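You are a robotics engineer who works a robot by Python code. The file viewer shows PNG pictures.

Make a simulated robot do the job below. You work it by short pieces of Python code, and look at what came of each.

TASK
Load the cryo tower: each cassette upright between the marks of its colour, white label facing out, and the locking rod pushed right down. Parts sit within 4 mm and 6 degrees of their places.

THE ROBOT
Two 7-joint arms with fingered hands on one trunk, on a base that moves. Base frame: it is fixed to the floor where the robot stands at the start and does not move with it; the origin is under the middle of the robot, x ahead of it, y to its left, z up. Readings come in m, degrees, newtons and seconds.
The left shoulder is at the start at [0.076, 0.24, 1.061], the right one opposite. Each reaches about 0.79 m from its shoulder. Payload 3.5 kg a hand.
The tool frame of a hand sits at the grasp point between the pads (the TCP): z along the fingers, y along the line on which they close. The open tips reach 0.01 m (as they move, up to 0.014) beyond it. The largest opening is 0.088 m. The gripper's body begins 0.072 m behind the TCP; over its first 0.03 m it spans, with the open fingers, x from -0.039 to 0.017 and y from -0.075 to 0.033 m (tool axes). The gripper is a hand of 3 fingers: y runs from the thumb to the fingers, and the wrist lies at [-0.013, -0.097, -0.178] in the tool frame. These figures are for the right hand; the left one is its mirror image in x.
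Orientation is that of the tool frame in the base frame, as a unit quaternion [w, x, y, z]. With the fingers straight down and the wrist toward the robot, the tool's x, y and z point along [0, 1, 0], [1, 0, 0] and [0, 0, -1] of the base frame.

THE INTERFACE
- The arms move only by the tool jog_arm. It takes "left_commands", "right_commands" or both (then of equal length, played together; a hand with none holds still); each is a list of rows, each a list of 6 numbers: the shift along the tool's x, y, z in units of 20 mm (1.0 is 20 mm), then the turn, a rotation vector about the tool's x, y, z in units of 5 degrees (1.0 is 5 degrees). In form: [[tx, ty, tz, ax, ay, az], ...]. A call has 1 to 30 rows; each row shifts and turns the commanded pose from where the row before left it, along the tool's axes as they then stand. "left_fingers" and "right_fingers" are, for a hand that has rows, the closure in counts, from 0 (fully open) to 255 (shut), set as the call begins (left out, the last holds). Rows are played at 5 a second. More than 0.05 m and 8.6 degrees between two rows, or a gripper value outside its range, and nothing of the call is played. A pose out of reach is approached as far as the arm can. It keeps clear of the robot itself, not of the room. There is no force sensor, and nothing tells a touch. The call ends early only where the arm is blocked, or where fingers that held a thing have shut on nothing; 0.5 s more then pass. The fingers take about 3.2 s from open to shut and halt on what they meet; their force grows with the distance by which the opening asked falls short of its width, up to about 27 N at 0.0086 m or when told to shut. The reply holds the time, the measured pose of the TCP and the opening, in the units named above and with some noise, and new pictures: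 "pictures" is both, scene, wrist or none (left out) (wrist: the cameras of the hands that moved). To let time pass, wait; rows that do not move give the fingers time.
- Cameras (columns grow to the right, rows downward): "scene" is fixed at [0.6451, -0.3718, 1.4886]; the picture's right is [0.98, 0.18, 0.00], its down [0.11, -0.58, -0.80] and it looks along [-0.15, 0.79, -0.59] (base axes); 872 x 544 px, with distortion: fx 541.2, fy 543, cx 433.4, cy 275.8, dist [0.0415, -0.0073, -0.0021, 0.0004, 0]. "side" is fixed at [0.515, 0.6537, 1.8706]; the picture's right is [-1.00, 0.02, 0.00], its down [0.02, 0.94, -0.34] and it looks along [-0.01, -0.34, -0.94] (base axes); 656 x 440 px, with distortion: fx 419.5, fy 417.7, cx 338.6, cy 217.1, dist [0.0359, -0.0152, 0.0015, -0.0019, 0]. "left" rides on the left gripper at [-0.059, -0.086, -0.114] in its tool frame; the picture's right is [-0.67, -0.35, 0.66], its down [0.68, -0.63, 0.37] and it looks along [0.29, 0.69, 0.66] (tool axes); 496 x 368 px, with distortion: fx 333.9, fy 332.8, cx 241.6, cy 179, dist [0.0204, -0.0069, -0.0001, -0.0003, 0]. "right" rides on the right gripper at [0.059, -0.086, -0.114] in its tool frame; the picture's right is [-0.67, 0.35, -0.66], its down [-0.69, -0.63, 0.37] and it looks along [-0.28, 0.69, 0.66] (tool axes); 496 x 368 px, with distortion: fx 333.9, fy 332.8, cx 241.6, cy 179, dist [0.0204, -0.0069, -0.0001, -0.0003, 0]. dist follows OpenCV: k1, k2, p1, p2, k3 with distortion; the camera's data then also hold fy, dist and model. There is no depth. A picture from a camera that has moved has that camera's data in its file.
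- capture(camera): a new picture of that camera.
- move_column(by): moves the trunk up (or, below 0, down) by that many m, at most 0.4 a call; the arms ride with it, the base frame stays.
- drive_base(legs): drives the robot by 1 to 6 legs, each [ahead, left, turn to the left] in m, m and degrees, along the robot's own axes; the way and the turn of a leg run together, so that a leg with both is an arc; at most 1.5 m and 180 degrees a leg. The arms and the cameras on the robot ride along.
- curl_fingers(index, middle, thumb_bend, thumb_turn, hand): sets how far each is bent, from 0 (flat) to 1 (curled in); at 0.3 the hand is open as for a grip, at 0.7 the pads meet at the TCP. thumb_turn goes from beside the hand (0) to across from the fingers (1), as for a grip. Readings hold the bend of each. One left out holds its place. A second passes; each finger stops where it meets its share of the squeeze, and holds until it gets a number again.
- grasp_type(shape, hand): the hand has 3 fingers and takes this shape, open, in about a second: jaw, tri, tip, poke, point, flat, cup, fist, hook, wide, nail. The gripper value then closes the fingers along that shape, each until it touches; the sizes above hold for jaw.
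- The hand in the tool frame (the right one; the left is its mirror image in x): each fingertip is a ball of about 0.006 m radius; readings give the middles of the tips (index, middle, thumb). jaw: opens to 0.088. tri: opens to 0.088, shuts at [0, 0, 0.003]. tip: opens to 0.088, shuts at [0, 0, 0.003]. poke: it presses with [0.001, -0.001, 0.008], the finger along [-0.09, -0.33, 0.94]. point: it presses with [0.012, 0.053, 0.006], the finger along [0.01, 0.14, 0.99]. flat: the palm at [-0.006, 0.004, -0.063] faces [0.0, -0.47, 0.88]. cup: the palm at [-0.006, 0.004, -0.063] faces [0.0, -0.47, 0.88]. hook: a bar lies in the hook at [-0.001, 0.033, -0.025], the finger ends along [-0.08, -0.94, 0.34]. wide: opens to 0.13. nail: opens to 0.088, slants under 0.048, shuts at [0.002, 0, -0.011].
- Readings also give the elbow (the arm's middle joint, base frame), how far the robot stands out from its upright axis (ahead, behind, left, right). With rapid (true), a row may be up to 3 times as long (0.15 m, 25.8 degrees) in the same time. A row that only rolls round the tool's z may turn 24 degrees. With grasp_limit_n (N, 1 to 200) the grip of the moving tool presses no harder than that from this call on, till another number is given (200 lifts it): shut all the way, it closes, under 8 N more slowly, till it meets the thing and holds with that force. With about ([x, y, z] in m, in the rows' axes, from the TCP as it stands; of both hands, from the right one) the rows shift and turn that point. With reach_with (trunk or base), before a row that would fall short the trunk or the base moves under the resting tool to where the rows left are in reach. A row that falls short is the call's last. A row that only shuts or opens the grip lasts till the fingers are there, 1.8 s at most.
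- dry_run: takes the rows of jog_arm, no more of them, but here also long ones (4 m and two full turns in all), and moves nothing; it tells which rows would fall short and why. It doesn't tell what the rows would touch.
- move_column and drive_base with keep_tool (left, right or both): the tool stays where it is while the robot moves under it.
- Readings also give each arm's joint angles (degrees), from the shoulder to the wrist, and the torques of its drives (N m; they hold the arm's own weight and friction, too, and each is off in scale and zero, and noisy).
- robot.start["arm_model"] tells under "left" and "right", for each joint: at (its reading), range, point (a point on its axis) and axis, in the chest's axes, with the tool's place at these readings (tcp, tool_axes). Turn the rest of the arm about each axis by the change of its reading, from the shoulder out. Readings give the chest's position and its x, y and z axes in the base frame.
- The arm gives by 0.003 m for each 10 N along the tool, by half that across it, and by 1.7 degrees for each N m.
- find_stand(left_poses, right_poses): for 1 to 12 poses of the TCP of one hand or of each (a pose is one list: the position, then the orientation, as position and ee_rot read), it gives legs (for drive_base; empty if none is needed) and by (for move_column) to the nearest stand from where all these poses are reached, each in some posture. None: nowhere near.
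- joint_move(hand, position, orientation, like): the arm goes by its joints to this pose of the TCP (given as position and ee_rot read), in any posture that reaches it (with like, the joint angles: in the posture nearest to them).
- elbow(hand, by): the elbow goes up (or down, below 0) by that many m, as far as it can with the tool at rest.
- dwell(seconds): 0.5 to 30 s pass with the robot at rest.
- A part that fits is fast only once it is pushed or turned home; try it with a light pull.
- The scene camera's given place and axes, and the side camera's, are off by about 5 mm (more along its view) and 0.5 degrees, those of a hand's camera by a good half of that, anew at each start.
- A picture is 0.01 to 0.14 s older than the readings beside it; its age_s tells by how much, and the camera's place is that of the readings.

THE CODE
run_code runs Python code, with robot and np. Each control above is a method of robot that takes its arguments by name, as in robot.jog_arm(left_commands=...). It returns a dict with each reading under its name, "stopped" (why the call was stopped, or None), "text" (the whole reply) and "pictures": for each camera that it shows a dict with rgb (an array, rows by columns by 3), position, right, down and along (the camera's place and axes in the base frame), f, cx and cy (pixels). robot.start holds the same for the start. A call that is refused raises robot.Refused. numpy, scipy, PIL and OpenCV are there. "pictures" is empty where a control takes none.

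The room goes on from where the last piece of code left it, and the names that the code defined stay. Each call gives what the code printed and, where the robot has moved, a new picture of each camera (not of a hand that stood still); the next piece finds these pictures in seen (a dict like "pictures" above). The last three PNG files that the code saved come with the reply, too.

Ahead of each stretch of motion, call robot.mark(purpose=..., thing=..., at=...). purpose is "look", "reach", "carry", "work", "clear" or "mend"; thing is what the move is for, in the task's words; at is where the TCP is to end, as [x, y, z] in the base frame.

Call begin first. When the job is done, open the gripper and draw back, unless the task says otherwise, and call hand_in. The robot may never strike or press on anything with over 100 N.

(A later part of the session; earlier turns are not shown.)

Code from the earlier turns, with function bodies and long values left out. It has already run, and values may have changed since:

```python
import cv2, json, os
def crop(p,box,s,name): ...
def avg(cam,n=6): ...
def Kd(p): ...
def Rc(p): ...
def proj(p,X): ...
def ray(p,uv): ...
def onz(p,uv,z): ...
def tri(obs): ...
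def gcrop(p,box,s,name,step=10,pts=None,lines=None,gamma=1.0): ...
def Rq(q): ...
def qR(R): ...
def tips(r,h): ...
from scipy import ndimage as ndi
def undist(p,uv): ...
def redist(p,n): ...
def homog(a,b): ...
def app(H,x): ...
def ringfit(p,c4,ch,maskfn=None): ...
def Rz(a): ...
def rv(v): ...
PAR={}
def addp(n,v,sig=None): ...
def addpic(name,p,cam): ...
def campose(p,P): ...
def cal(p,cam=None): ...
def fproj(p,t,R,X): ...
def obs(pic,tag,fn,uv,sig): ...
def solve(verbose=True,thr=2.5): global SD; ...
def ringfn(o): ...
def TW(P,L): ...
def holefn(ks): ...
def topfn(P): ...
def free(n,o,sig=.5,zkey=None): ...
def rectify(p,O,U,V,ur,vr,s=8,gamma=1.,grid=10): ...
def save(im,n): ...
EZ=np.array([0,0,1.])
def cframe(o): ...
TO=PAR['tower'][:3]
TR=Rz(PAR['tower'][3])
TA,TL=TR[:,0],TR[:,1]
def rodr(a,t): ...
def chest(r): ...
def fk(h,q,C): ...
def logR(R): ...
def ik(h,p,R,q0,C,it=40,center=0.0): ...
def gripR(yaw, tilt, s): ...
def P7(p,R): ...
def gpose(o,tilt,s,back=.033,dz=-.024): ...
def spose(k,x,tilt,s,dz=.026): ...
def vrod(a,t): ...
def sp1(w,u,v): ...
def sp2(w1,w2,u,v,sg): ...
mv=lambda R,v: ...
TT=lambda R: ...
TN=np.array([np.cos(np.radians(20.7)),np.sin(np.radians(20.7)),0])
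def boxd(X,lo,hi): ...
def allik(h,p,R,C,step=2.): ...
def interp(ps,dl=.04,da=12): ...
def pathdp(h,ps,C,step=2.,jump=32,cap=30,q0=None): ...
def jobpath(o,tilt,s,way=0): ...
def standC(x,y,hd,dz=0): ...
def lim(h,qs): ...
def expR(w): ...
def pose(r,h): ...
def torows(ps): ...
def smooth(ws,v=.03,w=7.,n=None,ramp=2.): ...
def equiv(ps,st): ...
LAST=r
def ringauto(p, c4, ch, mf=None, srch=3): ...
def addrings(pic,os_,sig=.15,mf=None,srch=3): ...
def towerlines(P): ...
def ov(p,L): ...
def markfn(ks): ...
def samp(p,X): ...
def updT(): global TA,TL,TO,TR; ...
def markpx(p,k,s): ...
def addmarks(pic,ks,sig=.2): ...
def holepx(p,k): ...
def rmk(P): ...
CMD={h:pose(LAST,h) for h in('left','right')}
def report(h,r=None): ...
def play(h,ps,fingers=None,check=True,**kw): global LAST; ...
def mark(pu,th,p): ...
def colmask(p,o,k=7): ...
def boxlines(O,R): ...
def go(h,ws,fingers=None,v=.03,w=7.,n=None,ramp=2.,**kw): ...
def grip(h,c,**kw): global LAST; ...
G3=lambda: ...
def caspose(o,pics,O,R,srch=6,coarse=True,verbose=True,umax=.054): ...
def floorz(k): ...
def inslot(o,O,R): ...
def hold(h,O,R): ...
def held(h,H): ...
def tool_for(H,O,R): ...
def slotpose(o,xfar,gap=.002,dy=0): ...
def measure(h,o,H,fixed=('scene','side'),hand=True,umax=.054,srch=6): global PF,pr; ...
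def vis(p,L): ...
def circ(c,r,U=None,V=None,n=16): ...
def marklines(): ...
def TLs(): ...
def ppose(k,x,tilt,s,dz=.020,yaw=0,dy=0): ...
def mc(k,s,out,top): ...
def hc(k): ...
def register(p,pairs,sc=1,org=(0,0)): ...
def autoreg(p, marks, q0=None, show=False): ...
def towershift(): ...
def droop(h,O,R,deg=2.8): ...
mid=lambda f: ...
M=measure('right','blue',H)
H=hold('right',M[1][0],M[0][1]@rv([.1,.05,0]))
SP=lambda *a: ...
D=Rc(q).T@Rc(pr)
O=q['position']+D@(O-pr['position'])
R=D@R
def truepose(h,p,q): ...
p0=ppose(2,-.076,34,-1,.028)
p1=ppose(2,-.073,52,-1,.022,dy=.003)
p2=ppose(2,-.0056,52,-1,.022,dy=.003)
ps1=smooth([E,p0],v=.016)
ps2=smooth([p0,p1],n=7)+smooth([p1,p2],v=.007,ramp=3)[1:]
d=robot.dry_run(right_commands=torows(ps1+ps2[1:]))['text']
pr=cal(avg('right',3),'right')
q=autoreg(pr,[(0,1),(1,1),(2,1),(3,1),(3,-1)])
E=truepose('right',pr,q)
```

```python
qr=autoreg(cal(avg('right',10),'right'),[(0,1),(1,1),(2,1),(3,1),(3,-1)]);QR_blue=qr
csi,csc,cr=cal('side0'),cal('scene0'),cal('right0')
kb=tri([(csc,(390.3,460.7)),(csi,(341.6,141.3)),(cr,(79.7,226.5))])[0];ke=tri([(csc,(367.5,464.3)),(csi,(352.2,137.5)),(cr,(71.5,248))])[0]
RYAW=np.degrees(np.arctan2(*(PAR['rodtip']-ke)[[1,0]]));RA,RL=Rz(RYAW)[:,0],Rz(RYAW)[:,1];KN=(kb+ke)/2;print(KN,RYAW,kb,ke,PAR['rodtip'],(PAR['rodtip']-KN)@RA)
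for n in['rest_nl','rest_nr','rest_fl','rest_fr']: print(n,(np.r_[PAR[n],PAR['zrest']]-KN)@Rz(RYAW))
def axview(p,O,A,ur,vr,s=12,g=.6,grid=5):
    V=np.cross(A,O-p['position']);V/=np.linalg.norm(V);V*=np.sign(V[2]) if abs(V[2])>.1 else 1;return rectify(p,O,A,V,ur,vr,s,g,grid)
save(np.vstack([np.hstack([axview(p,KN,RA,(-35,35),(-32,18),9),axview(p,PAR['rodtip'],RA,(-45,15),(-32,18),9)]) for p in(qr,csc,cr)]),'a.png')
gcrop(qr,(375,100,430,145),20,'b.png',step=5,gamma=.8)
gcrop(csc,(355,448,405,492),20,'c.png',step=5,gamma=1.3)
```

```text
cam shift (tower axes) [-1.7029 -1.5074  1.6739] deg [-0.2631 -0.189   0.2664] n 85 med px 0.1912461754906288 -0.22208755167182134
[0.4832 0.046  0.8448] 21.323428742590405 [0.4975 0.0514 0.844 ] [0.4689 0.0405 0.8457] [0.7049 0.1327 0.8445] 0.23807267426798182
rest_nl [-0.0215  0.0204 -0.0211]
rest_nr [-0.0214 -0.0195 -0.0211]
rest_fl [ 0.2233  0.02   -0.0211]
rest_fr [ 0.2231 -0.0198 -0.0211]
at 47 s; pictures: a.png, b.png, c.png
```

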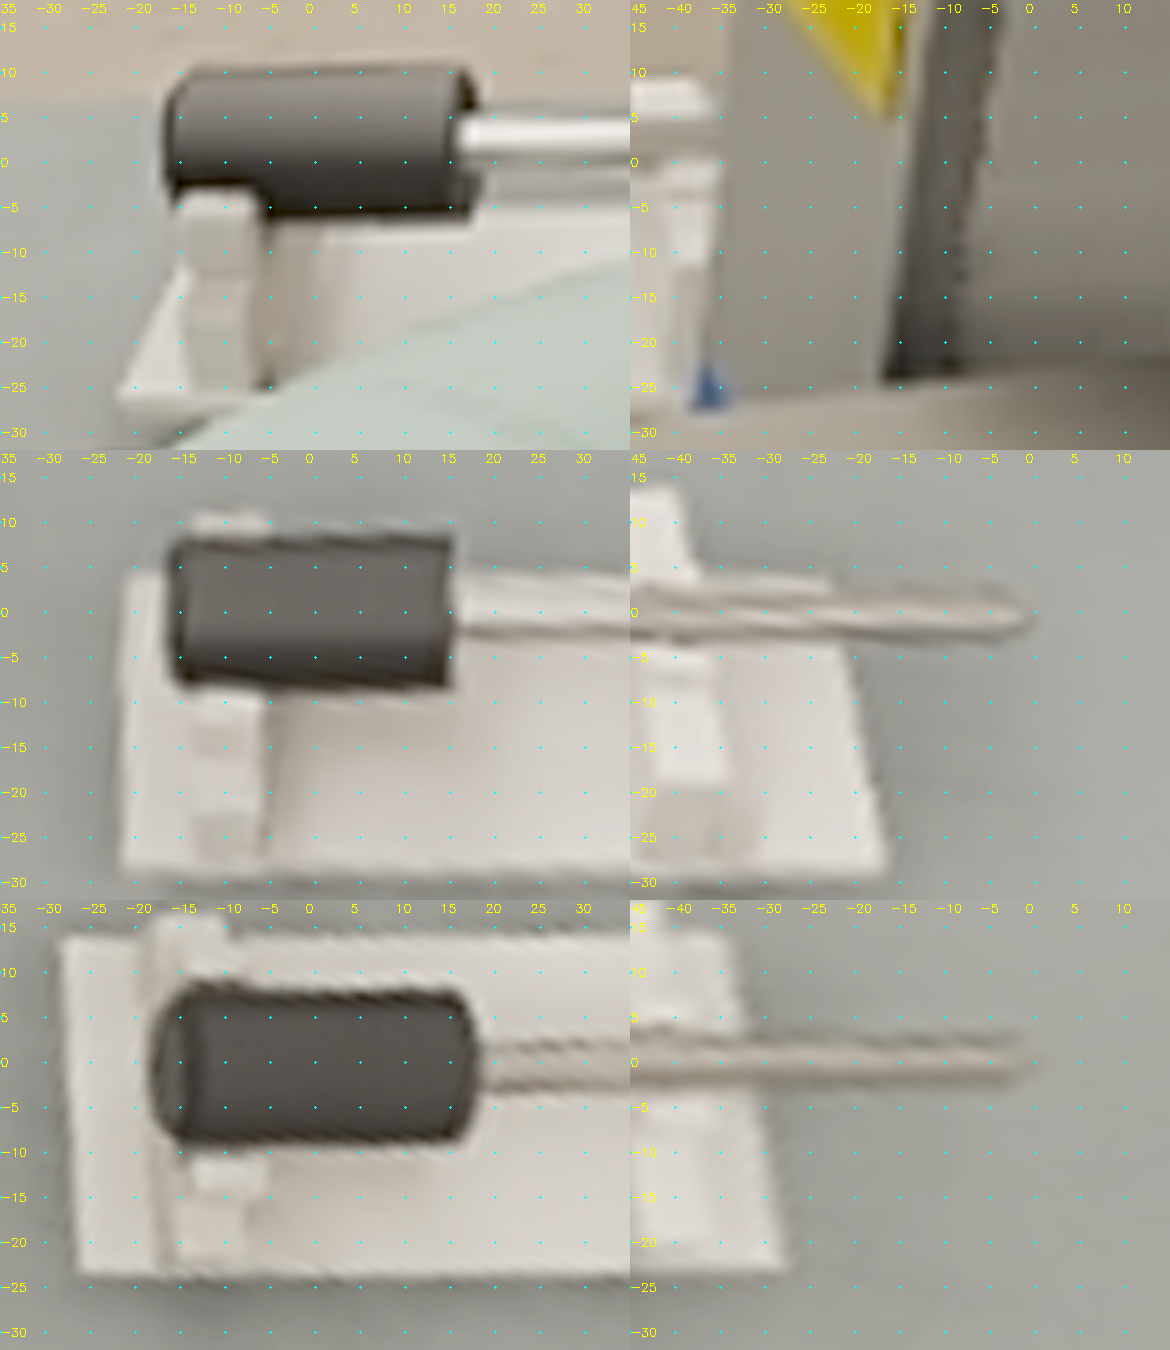

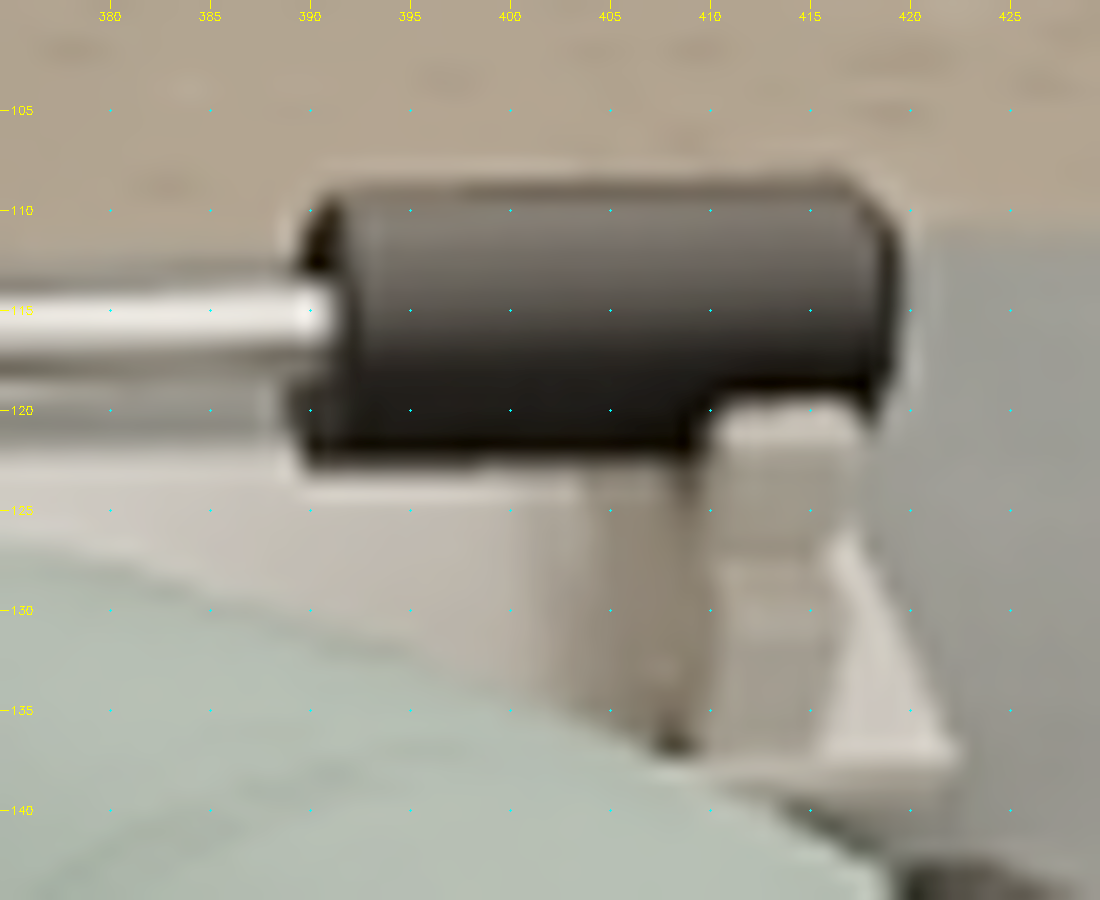

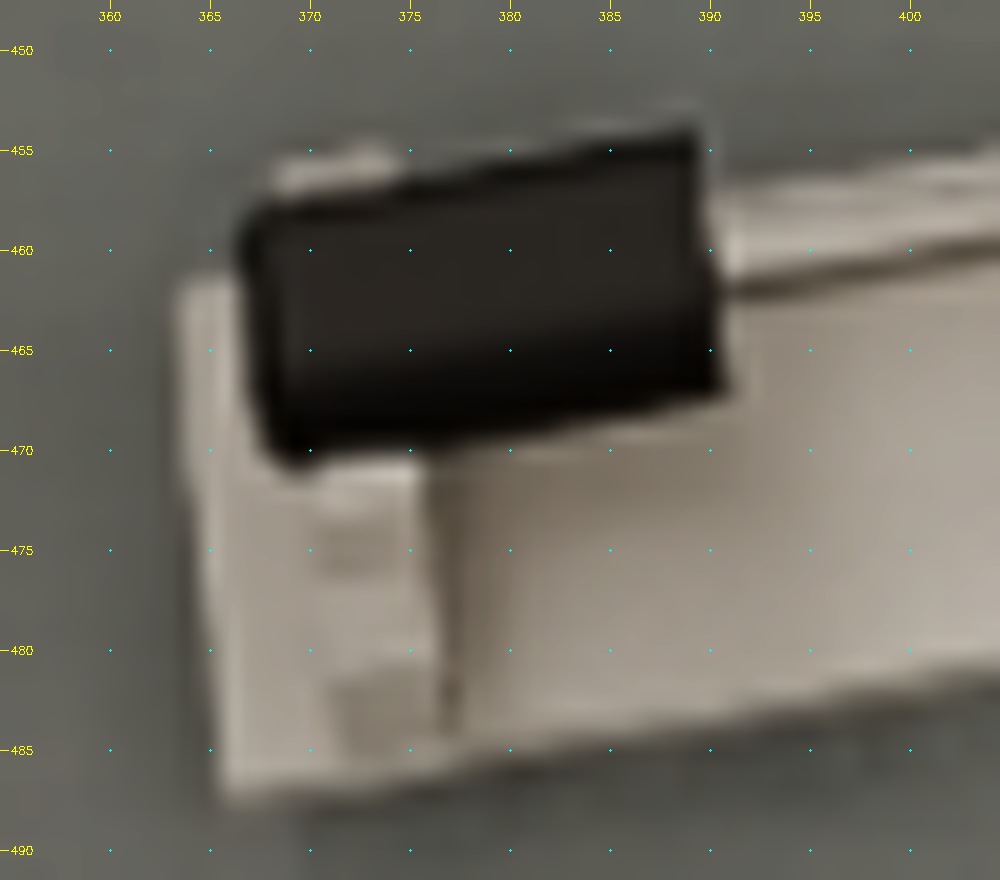

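```python
C1=chest(LAST);qnow=np.array(LAST['right_joint angles'])
KN=KN+[0,0,.0005]
def rodgrip(ti,s,u=.006): return KN+u*RA+.003*EZ,gripR(RYAW,ti,s)
def rodup(hd,ti,s): return Rz(hd+180)@rv([0,90,0])@gripR(0,ti,s)
def rodpath(ti,s,hd,way):
    p0,R0=rodgrip(ti,s);ws=[(p0,R0)]
    # pitch the tip down while yawing the grip; way: +1 ccw, -1 cw
    dy=(hd+180-RYAW)%360-(360 if way<0 else 0)
    R1=rodup(hd,ti,s);w=logR(R1@R0.T)
    if w[2]*way<0: w=w*(1-2*np.pi/np.linalg.norm(w))
    for f,pp in[(.0,p0+[0,0,.05]),(.33,np.array([.45,.06,1.1])),(.67,np.array([.45,.12,1.25])),(1,np.array([.5,.28,1.3]))]: ws.append((pp,expR(w*f)@R0))
    return ws+[(TO+[0,0,.25],R1),(TO+[0,0,.015],R1)],np.degrees(np.linalg.norm(w))
for s in(1,-1):
  for ti in(0,15):
    for way in(1,-1):
      line=''
      for hd in(-40,-20,0,20,40,60,80,100,120):
        ws,ang=rodpath(ti,s,hd,way);v,qs=pathdp('right',interp(ws,.03,8),C1,step=1.5,jump=36);line+=' | %d: %d (%d)'%(hd,v,ang)
      print(s,ti,way,line)
```

```text
1 0 1  | -40: -1 (137) | -20: -1 (151) | 0: -1 (164) | 20: -1 (179) | 40: -1 (193) | 60: -1 (207) | 80: -1 (220) | 100: -1 (233) | 120: -1 (244)
1 0 -1  | -40: -1 (222) | -20: -1 (208) | 0: -1 (195) | 20: -1 (180) | 40: -1 (166) | 60: -1 (152) | 80: -1 (139) | 100: -1 (126) | 120: -1 (115)
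1 15 1  | -40: -1 (137) | -20: -1 (151) | 0: 13 (164) | 20: 15 (179) | 40: 8 (193) | 60: 1 (207) | 80: 28 (220) | 100: 22 (233) | 120: -1 (244)
1 15 -1  | -40: -1 (222) | -20: -1 (208) | 0: -1 (195) | 20: 8 (180) | 40: 4 (166) | 60: -1 (152) | 80: 8 (139) | 100: -1 (126) | 120: -1 (115)
-1 0 1  | -40: 28 (137) | -20: 26 (151) | 0: 20 (164) | 20: 17 (179) | 40: 15 (193) | 60: 12 (207) | 80: -1 (220) | 100: -1 (233) | 120: -1 (244)
-1 0 -1  | -40: -1 (222) | -20: -1 (208) | 0: 13 (195) | 20: -1 (180) | 40: -1 (166) | 60: -1 (152) | 80: -1 (139) | 100: -1 (126) | 120: -1 (115)
-1 15 1  | -40: 25 (137) | -20: 25 (151) | 0: 22 (164) | 20: 19 (179) | 40: 17 (193) | 60: -1 (207) | 80: -1 (220) | 100: -1 (233) | 120: -1 (244)
-1 15 -1  | -40: -1 (222) | -20: -1 (208) | 0: 7 (195) | 20: 20 (180) | 40: -1 (166) | 60: -1 (152) | 80: -1 (139) | 100: -1 (126) | 120: -1 (115)
at 47 s; pictures: none, as the robot has not moved
```

```python
qL=np.array(LAST['left_joint angles']);pL=pose(LAST,'left')
def greenpath(ti,s,way,pti=50):
    p,R=gpose('green',ti,s,.028,-.02);y0=PAR['green'][2];y1=PAR['tower'][3]+way*360;G=lambda f:gripR(y0+(y1-y0)*f,ti,s)
    return [(p+[0,0,.05],R),(p,R),(p+[0,0,.03],R),(np.array([.44,.58,.89]),G(.33)),(np.array([.40,.47,.89]),G(.67)),ppose(0,-.115,ti,s,.03),ppose(0,-.03,ti,s,.03),ppose(0,-.08,pti,s),ppose(0,-.005,pti,s)]
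print(np.degrees(np.arctan2(pL[1][1,1],pL[1][0,1])))
for s in(-1,1):
  for way in(0,-1):
    for ti in(10,20,30):
        ws=greenpath(ti,s,way);v,qs=pathdp('left',interp(ws,.03,8),C1,step=1,jump=36)
        line='%d %d %d free %d'%(s,way,ti,v)+(' '+str(np.round(qs[0]))+str(np.round(qs[-1])) if v>0 else '')
        w=logR(ws[0][1]@pL[1].T)
        for ww in(w,w*(1-2*np.pi/np.linalg.norm(w))):
            ap=[(pL[0]+(ws[0][0]-pL[0])*f,expR(ww*f)@pL[1]) for f in(0,.33,.67)]
            v,qs=pathdp('left',interp(ap+ws,.02,6),C1,step=1,jump=30,q0=qL);line+=' | from start (%d deg) %.0f'%(np.degrees(np.linalg.norm(ww))*np.sign(ww[2]),v)
        print(line)
for s,ti in[(-1,20),(-1,28)]:
    ws=greenpath(ti,s,0);w=logR(ws[0][1]@pL[1].T)
    for ww in(w,w*(1-2*np.pi/np.linalg.norm(w))):
        ap=[(pL[0]+(ws[0][0]-pL[0])*f,expR(ww*f)@pL[1]) for f in(0,.33,.67)]
        print(s,ti,robot.dry_run(left_commands=torows(ap+ws[:4]))['text'].split('\n')[0])
```

```text
-8.76017754420419
-1 0 10 free 9 [ 120.   59. -117.   84. -115.  130.  -72.][ 130.   32. -137.  107.   17.  -47.   95.] | from start (120 deg) -1 | from start (-239 deg) -1
-1 0 20 free 12 [ 119.   55. -120.   75. -112.  136.  -87.][ 115.   43. -116.  107.   26.  -51.   67.] | from start (121 deg) -1 | from start (-238 deg) -1
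-1 0 30 free 16 [ 118.   51. -125.   64. -110.  144. -105.][ 123.   39. -127.  107.   22.  -49.   80.] | from start (122 deg) -1 | from start (-237 deg) -1
-1 -1 10 free -1 | from start (120 deg) -1 | from start (-239 deg) -1
-1 -1 20 free -1 | from start (121 deg) -1 | from start (-238 deg) -1
-1 -1 30 free -1 | from start (122 deg) -1 | from start (-237 deg) -1
1 0 10 free -1 | from start (-60 deg) -1 | from start (299 deg) -1
1 0 20 free -1 | from start (-62 deg) -1 | from start (297 deg) -1
1 0 30 free -1 | from start (-65 deg) -1 | from start (294 deg) -1
1 -1 10 free -1 | from start (-60 deg) -1 | from start (299 deg) -1
1 -1 20 free -1 | from start (-62 deg) -1 | from start (297 deg) -1
1 -1 30 free -1 | from start (-65 deg) -1 | from start (294 deg) -1
-1 20 left hand would fall short: row 3, 4, 5, 6 (row 3: joint 2, 7 at its end (1 is at the shoulder); short by 0.094 m and 32.0 degrees; another posture of the arm reaches the last pose; with reach_with the robot looks for a place from which the rows are in reach)
-1 20 left hand would fall short: row 1, 2, 3, 4, 5, 6 (row 1: joint 5 at its end (1 is at the shoulder); short by 0.032 m and 21.0 degrees; another posture of the arm reaches the last pose; with reach_with the robot looks for a place from which the rows are in reach)
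-1 28 left hand would fall short: row 3, 4, 5, 6 (row 3: joint 2, 7 at its end (1 is at the shoulder); short by 0.1 m and 34.0 degrees; another posture of the arm reaches the last pose; with reach_with the robot looks for a place from which the rows are in reach)
-1 28 left hand would fall short: row 1, 2, 3, 4, 5, 6 (row 1: joint 5 at its end (1 is at the shoulder); short by 0.023 m and 16.0 degrees; another posture of the arm reaches the last pose; with reach_with the robot looks for a place from which the rows are in reach)
at 47 s; pictures: scene, side
```

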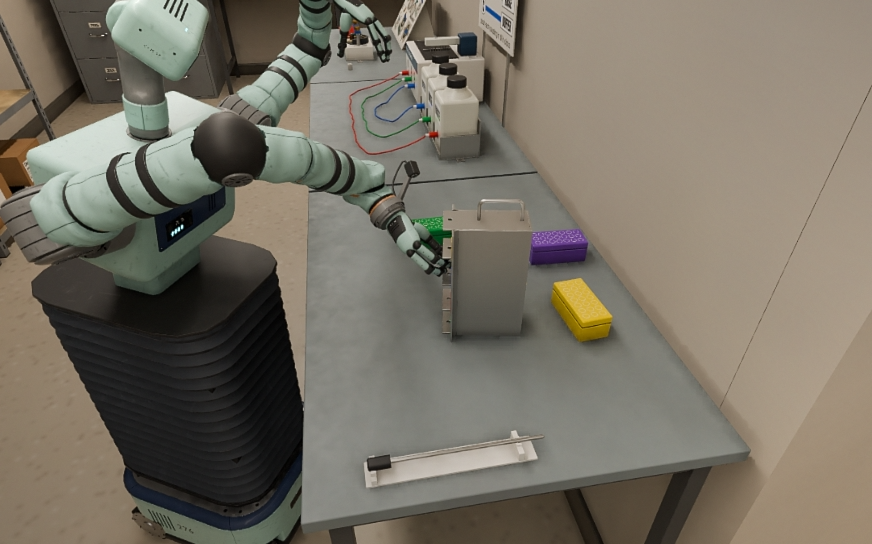

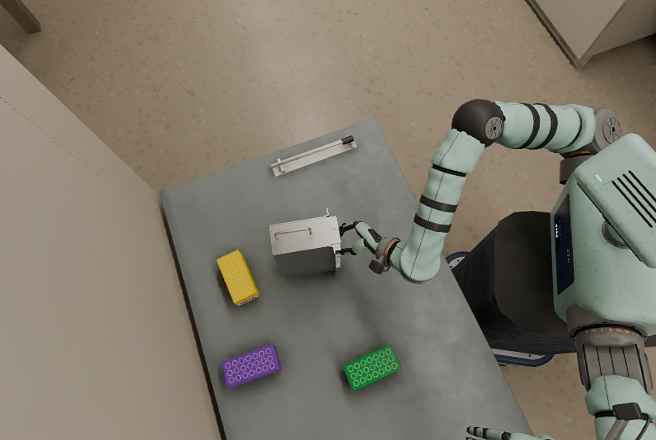

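```python
ws=greenpath(27,-1,0)
for dh in(.10,):
    pre=(ws[1][0]+[0,0,dh],ws[1][1]);Q,Mg=allik('left',*pre,C1,1.)
    print(len(Q));
    for sel in [(Q[:,5]>0)&(Q[:,2]<0),(Q[:,5]<0)&(Q[:,2]<0),(Q[:,5]>0)&(Q[:,2]>0),(Q[:,5]<0)&(Q[:,2]>0)]:
        if sel.any(): print(np.round(np.c_[Q[sel],Mg[sel]][::12]))
        print('--')
    v,qs=pathdp('left',interp([pre]+ws,.03,8),C1,step=1,jump=36);qT=qs[0];print(v,qT)
    for f in np.linspace(0,1,11):
        t,R,pts,_=fk('left',qL+(qT-qL)*f,C1);print(round(f,1),t,'wrist',pts[5],'elbow',pts[3],'z',R[:,2])
```

```text
62
[[ 120.   55. -116.   67. -133.  164. -118.    0.]
 [ 132.   46. -145.   67.  -92.  136. -105.    2.]]
--
--
[[ 105.   -8.   87.   67.  -16.  163.  164.    1.]
 [ 124.   -2.  125.   67.  -13.  130. -154.   18.]]
--
[[ 105.   -8.   87.   67.  -49. -163.  131.    1.]
 [ 117.   -6.  110.   67.  -83. -139.  119.   17.]
 [ 129.    2.  137.   67. -112. -124.  122.   10.]]
--
15.466540727603672 [ 126.       51.8716 -129.2465   66.95   -111.6028  148.0892 -107.7204]
0.0 [0.2782 0.7515 1.1899] wrist [0.1841 0.7791 1.3676] elbow [0.0896 0.9401 1.1491] z [ 0.002  -0.0007 -0.9999]
0.1 [0.3633 0.7683 1.1891] wrist [0.2366 0.8246 1.3373] elbow [0.0969 0.9469 1.1179] z [ 0.1882 -0.2101 -0.9593]
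0.2 [0.4634 0.8017 1.1904] wrist [0.296  0.8564 1.2914] elbow [0.1167 0.9471 1.0859] z [ 0.4761 -0.2272 -0.8495]
0.3 [0.554  0.8239 1.19  ] wrist [0.3601 0.8624 1.236 ] elbow [0.1477 0.9387 1.0581] z [ 0.7453 -0.0753 -0.6624]
0.4 [0.6211 0.7958 1.1915] wrist [0.4228 0.8374 1.1802] elbow [0.1865 0.9209 1.0395] z [ 0.933   0.0766 -0.3516]
0.5 [0.6508 0.6979 1.1858] wrist [0.476  0.7856 1.1316] elbow [0.2286 0.894  1.0337] z [ 0.9983 -0.0028  0.0571]
0.6 [0.6269 0.5585 1.1436] wrist [0.5138 0.7197 1.0943] elbow [0.2685 0.86   1.0424] z [ 0.846  -0.4033  0.3489]
0.7 [0.5572 0.4554 1.0477] wrist [0.5361 0.6561 1.0696] elbow [0.3013 0.8217 1.0656] z [ 0.4255 -0.8691  0.2522]
0.8 [0.4893 0.4581 0.9386] wrist [0.5488 0.6095 1.0599] elbow [0.3229 0.7821 1.1016] z [-0.0765 -0.9742 -0.2125]
0.9 [0.4642 0.5523 0.8958] wrist [0.5594 0.5883 1.0714] elbow [0.3305 0.7443 1.1477] z [-0.3791 -0.6298 -0.6779]
1.0 [0.4688 0.6566 0.9497] wrist [0.5693 0.5925 1.1139] elbow [0.322  0.7104 1.2004] z [-0.4212 -0.1694 -0.891 ]
at 47 s; pictures: none, as the robot has not moved
```

```python
def listp(h,ps,C,name=''):
    Q,Mg=allik(h,*ps,C,.5);out=name+': '
    for sel in [(Q[:,5]>0)&(Q[:,2]<0),(Q[:,5]<0)&(Q[:,2]<0),(Q[:,5]>0)&(Q[:,2]>0),(Q[:,5]<0)&(Q[:,2]>0)]:
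        if sel.any(): i=np.argmax(Mg[sel]);out+=' m%d %s'%(Mg[sel][i],np.round(Q[sel][i]).astype(int).tolist())
    print(out)
for ti in(10,20,30):
    print('tilt',ti)
    listp('left',gpose('green',ti,1,.028,-.02),C1,'grasp')
    for f,pp in[(.2,[.45,.62,.9]),(.4,[.43,.56,.9]),(.6,[.41,.5,.9]),(.8,[.40,.42,.9])]: listp('left',(np.array(pp),gripR(-158-193*f,ti,1)),C1,'cw %.1f'%f)
    listp('left',ppose(0,-.115,ti,1,.03),C1,'pre');listp('left',ppose(0,-.025,ti,1,.03),C1,'ins')
listp('left',ppose(0,-.075,52,1,.02),C1,'prepush');listp('left',ppose(0,-.005,52,1,.02),C1,'push')
for ti in(30,40,50):
    listp('left',gpose('yellow',ti,1,.028,-.02),C1,'Ygrasp%d'%ti);listp('left',ppose(3,-.115,ti,1,.03),C1,'pre');listp('left',ppose(3,-.025,ti,1,.03),C1,'ins')
listp('left',ppose(3,-.005,52,1,.02),C1,'push')
```

```text
tilt 10
grasp:  m50 [42, 64, -12, 94, -113, 98, 117] m38 [40, 59, -6, 94, 125, -105, 1] m25 [113, 3, 122, 95, 56, 138, -1] m25 [113, 3, 122, 95, -19, -138, -76]
cw 0.2:  m58 [76, 73, -55, 85, -87, 105, 81] m8 [62, 61, -25, 85, 155, -127, -12] m17 [124, 3, 129, 85, 24, 146, -30] m17 [124, 3, 129, 85, -39, -146, -93]
cw 0.4:  m52 [106, 61, -95, 80, -76, 112, 45] m4 [132, 49, -142, 80, -159, -97, -92] m12 [126, -9, 131, 80, 6, 151, -57] m12 [126, -9, 131, 80, -48, -151, -111]
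cw 0.6: 
cw 0.8:  m28 [121, 26, -104, 73, -102, 135, -17] m1 [142, 10, -144, 72, -162, -109, -136]
pre:  m34 [120, 13, -104, 71, -119, 129, -42] m10 [116, 14, -100, 71, 154, -135, -124]
ins:  m24 [112, 10, -100, 45, -139, 138, -68] m20 [110, 10, -93, 45, 144, -143, -139]
tilt 20
grasp:  m58 [68, 81, -60, 86, -70, 77, 114] m29 [44, 57, -8, 85, 135, -113, 5] m21 [112, 8, 126, 86, 47, 141, 4] m21 [112, 8, 126, 86, -23, -141, -66]
cw 0.2:  m59 [96, 71, -87, 77, -70, 105, 75] m6 [126, 62, -141, 76, -158, -93, -67] m13 [123, 7, 133, 76, 14, 149, -22] m13 [123, 7, 133, 76, -44, -149, -80]
cw 0.4:  m43 [110, 54, -103, 73, -77, 121, 42] m7 [128, 44, -139, 72, -156, -109, -79] m11 [126, -7, 136, 72, -2, 152, -47] m11 [126, -7, 136, 72, -56, -152, -101]
cw 0.6: 
cw 0.8:  m33 [127, 20, -114, 73, -97, 131, -12] m0 [144, 5, -146, 72, -164, -109, -130]
pre:  m33 [120, 13, -104, 76, -126, 130, -32] m15 [119, 13, -102, 76, 148, -132, -116]
ins:  m33 [116, 11, -108, 55, -129, 127, -49] m26 [112, 12, -98, 55, 138, -137, -132]
tilt 30
grasp:  m61 [84, 79, -85, 77, -54, 82, 104] m21 [48, 53, -6, 75, 143, -125, 13] m17 [111, 14, 130, 76, 38, 146, 9] m17 [111, 14, 130, 76, -24, -146, -54]
cw 0.2:  m48 [102, 65, -99, 67, -67, 115, 69] m12 [119, 58, -135, 66, -152, -108, -53] m8 [121, 12, 139, 66, 2, 155, -17] m8 [121, 12, 139, 66, -46, -155, -64]
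cw 0.4:  m33 [113, 46, -113, 65, -77, 131, 36] m11 [123, 40, -135, 64, -152, -124, -64] m6 [124, -4, 141, 64, -14, 156, -40] m6 [124, -4, 141, 64, -60, -156, -86]
cw 0.6: 
cw 0.8:  m27 [128, 16, -115, 72, -103, 135, -9]
pre:  m31 [120, 11, -105, 79, -133, 132, -24] m20 [121, 11, -106, 79, 144, -130, -109]
ins:  m33 [119, 10, -111, 62, -130, 123, -36] m31 [114, 12, -103, 62, 133, -133, -124]
prepush:  m23 [121, 4, -116, 76, -140, 129, -9] m28 [118, 5, -112, 76, 132, -135, -92]
push:  m26 [118, 4, -121, 63, -137, 120, -15] m30 [111, 8, -109, 63, 119, -133, -107]
Ygrasp30:  m1 [98, 22, -91, 17, -102, 42, -123] m1 [98, 22, -91, 17, 100, -42, 79] m1 [98, 6, 91, 17, 97, 45, -152] m1 [98, 6, 91, 17, -60, -45, 52]
pre:  m21 [141, 18, -105, 79, -125, 142, -43]
ins:  m21 [134, 17, -107, 61, -135, 141, -59] m9 [134, 17, -106, 61, 154, -142, -128]
Ygrasp40:  m20 [96, 32, -91, 35, -111, 31, -100] m20 [96, 32, -91, 35, 85, -31, 96] m15 [84, 3, 46, 35, 148, 53, -156] m20 [96, -2, 91, 35, -34, -45, 32]
pre:  m19 [141, 17, -105, 83, -132, 144, -36] m5 [149, 14, -115, 83, 159, -127, -117]
ins:  m22 [134, 17, -106, 68, -142, 141, -49] m16 [136, 17, -109, 68, 147, -137, -122]
Ygrasp50:  m26 [92, 36, -90, 42, -120, 20, -81] m26 [92, 36, -90, 42, 70, -20, 109] m12 [106, 1, 133, 41, 125, 34, 160] m25 [78, 3, 38, 41, 12, -49, 50]
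pre:  m15 [140, 15, -105, 87, -142, 148, -31] m9 [149, 12, -115, 86, 154, -130, -106]
ins:  m19 [136, 16, -110, 73, -143, 138, -37] m21 [134, 17, -108, 73, 143, -142, -109]
push:  m19 [134, 15, -112, 70, -144, 135, -36] m23 [131, 16, -108, 70, 137, -141, -111]
at 47 s; pictures: none, as the robot has not moved
```

```python
# rough hand shape as spheres (right hand; mirrored in x for the left)
HS=np.array([[.005,.043,.003,.007],[-.010,.043,.003,.008],[0,-.043,.003,.008],[.006,.05,-.02,.009],[-.015,.052,-.02,.009],[.009,.03,-.06,.011],[-.013,.03,-.06,.011],[0,-.047,-.03,.011],[0,-.045,-.06,.015],[-.01,-.005,-.085,.03],[-.011,-.04,-.10,.033],[-.013,-.064,-.134,.046],[-.013,-.097,-.178,.052],[.063,-.096,-.124,.027],[.04,-.082,-.13,.015]])
def handclear(h,p,R,others=()):
    X=p+(HS[:,:3]*([1,1,1] if h=='right' else[-1,1,1]))@R.T;T=(X-TO)@TR
    d=dict(tower=np.minimum.reduce([boxd(T,[-.011,-.033,-.23],[.131,.033,0]),boxd(T,[.003,-.051,-.23],[.008,.051,0]),boxd(T,[.044,-.004,0],[.123,.004,.036])])-HS[:,3],table=X[:,2]-.821-HS[:,3],wall=.361+.635-X@TN-HS[:,3])
    for o in others: d[o]=boxd((X-cframe(o)[0])@Rz(PAR[o][2]),[-.06,-.028,-.05],[.06,.028,0])-HS[:,3]
    return {k:(v.min(),int(v.argmin())) for k,v in d.items()}
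BX=np.array([[a,b,c] for a in np.linspace(-.06,.06,7) for b in(-.028,0,.028) for c in(0,-.048)])
def pathclear(h,ps,H=None,others=()):
    out={}
    for i,(p,R) in enumerate(ps):
        d=handclear(h,p,R,others)
        if H is not None:
            X=p+R@H[0]+BX@(R@H[1]).T;T=(X-TO)@TR;d['load-tower']=(np.minimum(boxd(T,[-.011,-.033,-.23],[.131,.033,.036]),boxd(T,[.003,-.051,-.23],[.008,.051,0])).min(),0)
            for o in others: d['load-'+o]=(boxd((X-cframe(o)[0])@Rz(PAR[o][2]),[-.06,-.028,-.05],[.06,.028,0]).min(),0)
        for k,(v,j) in d.items():
            if k not in out or v*1e3<out[k][0]: out[k]=(round(float(v*1e3),1),'row%d'%i,j)
    print(out)
TI=25;gp,gR=gpose('green',TI,1,.028,-.02)
for dh in(.08,.14):
  pre=(gp+[0,0,dh],gR);Q,Mg=allik('left',*pre,C1,1.);sel=(Q[:,5]>0)&(Q[:,2]<30)&(Mg>25)
  for qT in Q[sel][::10]:
    F=[fk('left',qL+(qT-qL)*f,C1) for f in np.linspace(0,1,21)];T=np.array([f[0] for f in F]);u=(T[-1]-T[0])/np.linalg.norm(T[-1]-T[0])
    print(dh,np.round(qT),'dev %.3f len %.3f zmin %.3f'%(np.linalg.norm(np.cross(T-T[0],u),axis=1).max(),np.linalg.norm(np.diff(T,axis=0),axis=1).sum(),T[:,2].min()),T.max(0),T.min(0),'elbow',F[-1][2][3])
Hn=(gR.T@(cframe('green')[0]-gp),gR.T@Rz(PAR['green'][2]))
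def greencarry(p0,Q0,end):
    G=lambda f:Rz(-193.3*f)@Q0
    return [(p0,Q0),(p0+[-.003,-.002,.03],G(.02)),(np.array([.385,.585,.895]),G(.3)),(np.array([.335,.47,.895]),G(.62)),(np.array([.365,.37,.875]),G(.93)),end]
ps=smooth(greencarry(gp,gR,tool_for(Hn,*slotpose('green',-.026,.005))),v=.02,w=7.8);print(len(ps));pathclear('left',ps,Hn,['purple'])
v,qs=pathdp('left',ps,C1,step=1,jump=30);print(v);print(np.round(qs[::3]))
```

```text
0.08 [  54.   62.  -10.   81. -115.  122.  113.] dev 0.290 len 0.847 zmin 0.929 [0.5076 0.8818 1.3678] [0.2782 0.6532 0.9295] elbow [0.2581 0.8532 0.9758]
0.08 [ 64.  77. -38.  82. -85. 100. 117.] dev 0.297 len 0.803 zmin 0.930 [0.547  0.829  1.3216] [0.2782 0.6286 0.9295] elbow [0.2471 0.8806 1.0475]
0.08 [ 74.  82. -56.  82. -73.  92. 115.] dev 0.296 len 0.786 zmin 0.930 [0.5694 0.8075 1.2949] [0.2782 0.617  0.9295] elbow [0.2452 0.8825 1.0811]
0.08 [ 84.  85. -71.  83. -64.  87. 113.] dev 0.293 len 0.776 zmin 0.930 [0.5854 0.7929 1.2722] [0.2782 0.6077 0.9295] elbow [0.2449 0.88   1.1056]
0.08 [ 94.  85. -85.  83. -57.  84. 110.] dev 0.290 len 0.769 zmin 0.930 [0.5985 0.7812 1.2503] [0.2782 0.5993 0.9295] elbow [0.2456 0.8753 1.1262]
0.08 [ 104.   85. -100.   83.  -50.   81.  107.] dev 0.285 len 0.764 zmin 0.930 [0.6102 0.7709 1.2271] [0.2782 0.5903 0.9295] elbow [0.2469 0.8687 1.1455]
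0.08 [ 114.   84. -114.   83.  -43.   78.  103.] dev 0.276 len 0.761 zmin 0.930 [0.6213 0.7614 1.2013] [0.2782 0.5797 0.9295] elbow [0.2491 0.8594 1.1653]
0.14 [  61.   61.   -6.   79. -123.  134.  111.] dev 0.292 len 0.836 zmin 0.989 [0.4906 0.882  1.4038] [0.2782 0.6566 0.9895] elbow [0.2753 0.8424 0.997 ]
0.14 [ 71.  78. -37.  80. -87. 108. 118.] dev 0.299 len 0.786 zmin 0.990 [0.5219 0.8231 1.3606] [0.2782 0.6269 0.9895] elbow [0.2532 0.8759 1.0706]
0.14 [ 81.  83. -55.  81. -75. 100. 116.] dev 0.297 len 0.770 zmin 0.990 [0.5468 0.8014 1.3361] [0.2782 0.6139 0.9895] elbow [0.247  0.8786 1.1028]
0.14 [ 91.  86. -70.  81. -67.  95. 114.] dev 0.294 len 0.760 zmin 0.990 [0.5643 0.787  1.3153] [0.2782 0.6043 0.9895] elbow [0.2437 0.8769 1.1262]
0.14 [101.  87. -85.  81. -60.  92. 112.] dev 0.290 len 0.753 zmin 0.990 [0.579  0.7756 1.2952] [0.2782 0.5957 0.9895] elbow [0.2417 0.8731 1.146 ]
0.14 [111.  86. -99.  81. -54.  89. 109.] dev 0.284 len 0.750 zmin 0.990 [0.5926 0.7663 1.2738] [0.2782 0.5867 0.9895] elbow [0.2404 0.8674 1.1646]
0.14 [ 121.   85. -114.   81.  -47.   87.  106.] dev 0.276 len 0.749 zmin 0.990 [0.6061 0.7575 1.2487] [0.2782 0.5762 0.9895] elbow [0.2399 0.8592 1.1838]
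33
{'tower': (11.5, 'row17', 12), 'table': (13.6, 'row0', 1), 'wall': (184.9, 'row3', 12), 'purple': (125.3, 'row0', 9), 'load-tower': (15.0, 'row32', 0), 'load-purple': (142.1, 'row0', 0)}
4.948678903689288
[[ 105.   79. -116.   81.  -35.   69.   97.]
 [ 109.   80. -116.   81.  -40.   77.   94.]
 [ 112.   75. -117.   82.  -46.   88.   82.]
 [ 115.   68. -116.   87.  -54.   98.   69.]
 [ 118.   60. -117.   89.  -59.  103.   59.]
 [ 121.   50. -116.   91.  -64.  108.   49.]
 [ 127.   37. -119.   90.  -66.  111.   36.]
 [ 130.   26. -118.   86.  -73.  116.   22.]
 [ 133.   15. -118.   82.  -81.  119.    6.]
 [ 136.    8. -119.   80.  -88.  116.   -7.]
 [ 135.    6. -120.   79.  -95.  111.  -16.]]
at 47 s; pictures: none, as the robot has not moved
```

```python
rg=(KN+.008*RA+.0035*EZ,gripR(RYAW,0,-1));wait=(rg[0]+[0,0,.045],rg[1])
p0,Q0=E;mid=lambda f:expR(f*logR(wait[1]@Q0.T))@Q0
ps=smooth([(p0,Q0),(p0-.04*TA-.002*TL,Q0),(np.array([.435,.22,.94]),mid(.45)),wait],v=[.018,.03,.03])
pathclear('right',ps[4:]);print(len(ps))
mark('clear','blue cassette',wait[0])
play('right',ps,fingers=150);print(LAST['right_fingertips'])
```

```text
{'tower': (35.7, 'row0', 0), 'table': (61.8, 'row12', 1), 'wall': (410.8, 'row0', 2)}
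17
right t 50.5 stopped None pos [0.4867 0.0515 0.8937] err mm [-4.   2.6 -0.1] deg [ 0.18  0.27 -0.7 ] w 0.0353 q [126.9, 55.0, -126.7, 87.9, -118.9, 83.9, -87.9] tq [14.1, 2.59, 4.18, -2.25, -0.26, -0.06, 0.08] chest [-0.0445, 0.4237, 1.0667]
[[0.005, 0.0237, 0.004], [-0.0091, 0.0236, 0.0029], [-0.0003, -0.0254, 0.0022]]
at 51 s; pictures: scene, right, side
```

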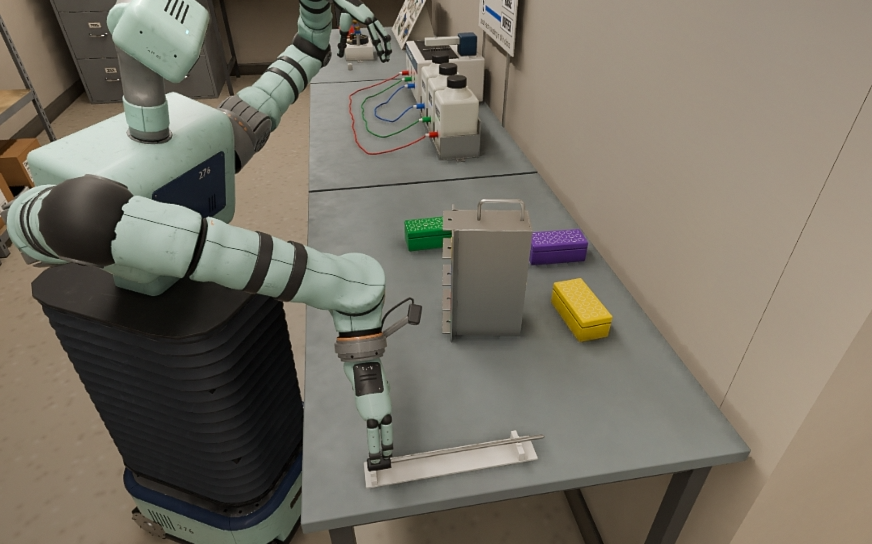

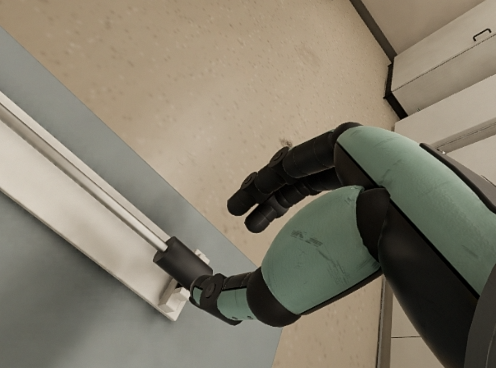

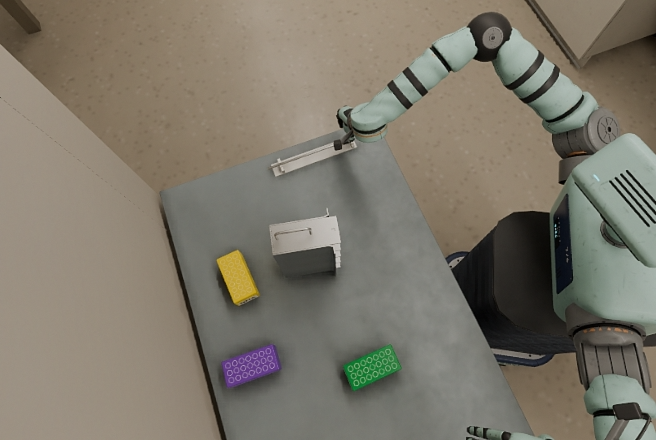

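```python
gp,gR=gpose('green',TI,1,.028,-.02);pre=(gp+[0,0,.09],gR)
Q,Mg=allik('left',*pre,chest(LAST),1.);qT=Q[np.argmin(np.abs(Q-[88,85,-75,82,-62,88,113]).sum(1))];print(qT)
mark('reach','green cassette',gp)
try:
    LAST=robot.joint_move(hand='left',position=[float(x) for x in pre[0]],orientation=[float(x) for x in qR(gR)],like=[float(x) for x in qT]);CMD['left']=pre;report('left');print(LAST['text'])
except robot.Refused as e: print('refused',e)
```

```text
[ 88.      85.4637 -74.7157  82.4981 -62.4832  87.8867 112.1085]
left t 55.5 stopped None pos [0.4684 0.6556 0.9396] err mm [-0.5 -0.9  0.1] deg [-0.12 -0.09 -0.17] w 0.0879 q [86.5, 85.6, -72.9, 82.8, -63.2, 88.1, 112.2] tq [13.12, 6.3, 4.54, -1.14, 0.32, 0.38, -0.04] chest [-0.0424, 0.4238, 1.067]
t: 55.5
left_position: [0.4684, 0.6556, 0.9396]
left_ee_rot: [0.042, 0.959, 0.184, -0.212]
left_width: 0.0879
left_shape: jaw
left_bend: [0.3, 0.3, 0.3, 0.97]
left_fingertips: [[-0.0053, 0.0491, 0.0015], [0.0091, 0.0497, 0.0036], [-0.0002, -0.0506, 0.0012]]
left_joint angles: [86.5, 85.6, -72.9, 82.8, -63.2, 88.1, 112.2]
left_joint torques: [13.12, 6.3, 4.54, -1.14, 0.32, 0.38, -0.04]
left_elbow: [0.24, 0.8767, 1.117]
right_position: [0.4869, 0.0516, 0.8938]
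right_ee_rot: [-0.002, 0.984, 0.179, -0.002]
right_width: 0.0353
right_shape: jaw
right_bend: [0.53, 0.54, 0.55, 1.0]
right_fingertips: [[0.005, 0.0237, 0.004], [-0.0091, 0.0236, 0.0029], [-0.0003, -0.0254, 0.0022]]
right_joint angles: [126.6, 55.2, -126.2, 88.2, -119.4, 84.2, -87.8]
right_joint torques: [13.9, 2.63, 4.37, -2.36, -0.22, -0.02, 0.07]
right_elbow: [0.2058, 0.0276, 1.2078]
trunk travel left (down, up): [-0.15, 0.304]
robot x, y, heading: [-0.0899, 0.4289, -8.7]
stands out: [0.662, 0.248, 0.56, 0.426]
chest position: [-0.0424, 0.4238, 1.067]
chest axes: [[0.958, -0.148, -0.2456], [0.1525, 0.9883, -0.0008], [0.2429, -0.0367, 0.9694]]
at 56 s; pictures: scene, left, side
```

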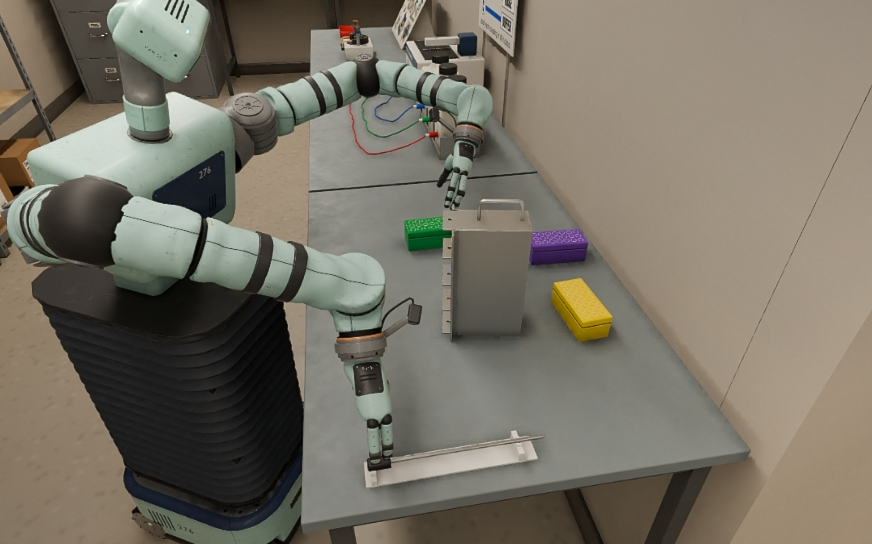

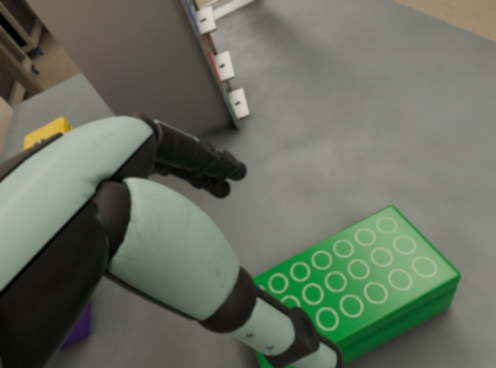

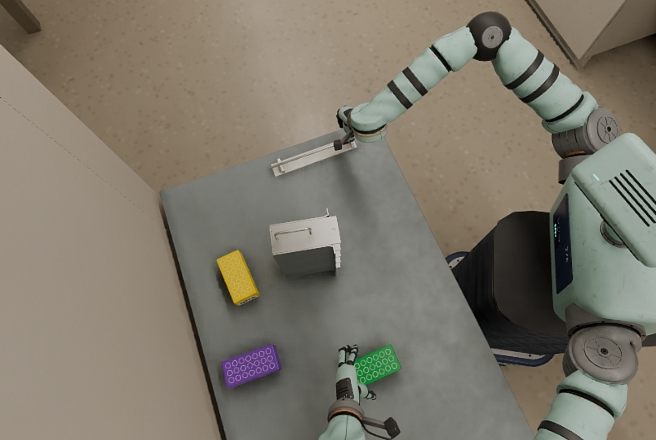

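```python
def colmask(p,o,k=9):
    im=ndi.gaussian_filter(p['rgb'].astype(float),(.7,.7,0));R,G,B=im.transpose(2,0,1)
    m={'red':(R>1.8*G+15)&(R>1.8*B),'blue':(B>1.45*R+15)&(B>1.15*G),'green':(G>1.4*R+8)&(G>1.3*B),'yellow':(R>1.45*B+15)&(G>1.3*B+10)}[o]
    m=cv2.morphologyEx(m.astype(np.uint8),cv2.MORPH_CLOSE,np.ones((k,k),np.uint8));m=cv2.erode(m,np.ones((3,3),np.uint8))>0
    return lambda uv:m[uv[:,1],uv[:,0]]
pr=cal(avg('left',4),'left');O0,R0=cframe('green')[0],Rz(PAR['green'][2]);O,R=caspose('green',[pr],O0,R0,srch=8)
print((O-O0)@R0*1e3,np.degrees(logR(R0.T@R)));dG=O-O0
def greencarry(p0,Q0,end):
    G=lambda f:Rz(-193.3*f)@Q0
    return [(p0,Q0),(p0+[-.004,-.002,.025],G(.04)),(np.array([.375,.60,.89]),G(.33)),(np.array([.322,.49,.89]),G(.66)),(np.array([.36,.375,.875]),G(.95)),end]
cw=greencarry(gp,gR,tool_for(Hn,*slotpose('green',-.026,.005)));ps=smooth(cw,v=.024,w=7.8);print(len(ps));pathclear('left',ps,Hn,['purple'])
v,qs=pathdp('left',ps,chest(LAST),step=1,jump=30);print(v)
test=[pose(LAST,'left')]+ps[::2]+[ps[-1],tool_for(Hn,*slotpose('green',.07)),ppose(0,-.075,52,1),ppose(0,-.005,52,1)]
print(robot.dry_run(left_commands=torows(test))['text'])
```

```text
fit left 7349 0.93
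[ 1.1977 -2.485   0.3662] [0.3047 0.2055 0.0787]
30
{'tower': (34.6, 'row15', 12), 'table': (13.6, 'row0', 1), 'wall': (178.2, 'row3', 12), 'purple': (125.3, 'row0', 9), 'load-tower': (15.0, 'row29', 0), 'load-purple': (142.1, 'row0', 0)}
25.667405121660895
every row is in reach
left fingertips at the last pose, as now bent (base frame): [[0.518, 0.427, 0.845], [0.51, 0.427, 0.834], [0.529, 0.328, 0.842]]
at 56 s; pictures: scene, side
```

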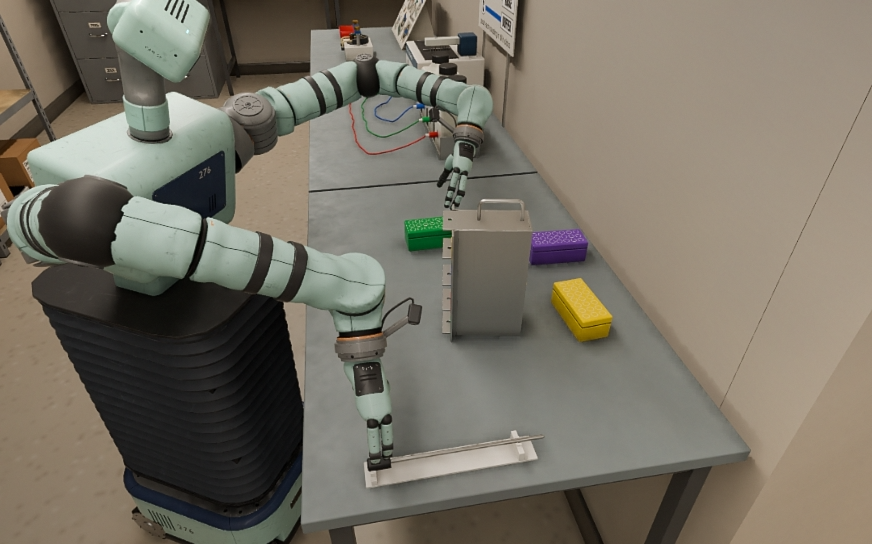

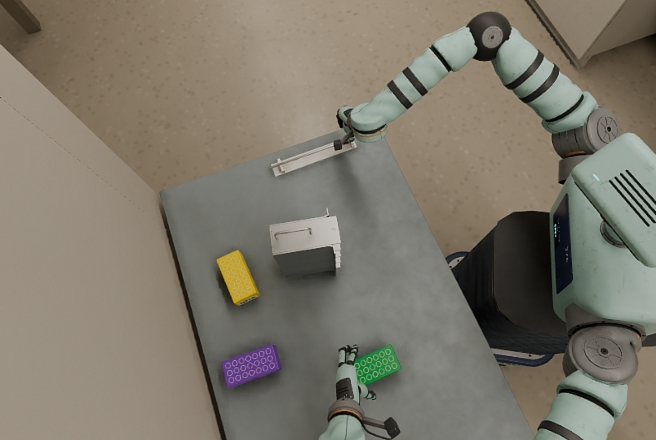

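```python
go('left',[(gp+dG,gR)],fingers=45,v=.018);grip('left',255)
pr=cal(avg('left',4),'left');O,R=caspose('green',[pr],O,R,srch=8);print((O-O0)@R0*1e3,np.degrees(logR(R0.T@R)),hold('left',O,R)[0])
```

```text
left t 57.3 stopped None pos [0.4666 0.6613 0.8483] err mm [-0.2  2.9 -1.6] deg [-0.14  0.02 -0.17] w 0.0743 q [76.4, 81.9, -73.8, 81.8, -60.2, 78.5, 107.6] tq [12.67, 7.07, 4.33, -0.9, 0.25, 0.35, -0.05] chest [-0.0424, 0.4239, 1.067]
left t 59.3 stopped None pos [0.4665 0.6613 0.8484] err mm [-0.3  2.9 -1.5] deg [-0.12 -0.09 -0.17] w 0.0517 q [76.4, 81.9, -73.8, 81.9, -60.2, 78.5, 107.6] tq [12.91, 7.53, 4.43, -1.03, 0.3, 0.34, -0.04] chest [-0.0424, 0.4238, 1.067]
[[-0.0043, 0.0296, 0.0036], [0.0087, 0.0306, 0.0031], [0.0006, -0.0336, 0.0029]]
  fit left 15628 0.83
[ 0.4753 -6.0951  0.9956] [-0.1458  0.0627  2.0072] [-0.0348 -0.0006 -0.0082]
at 59 s; pictures: scene, left, side
```

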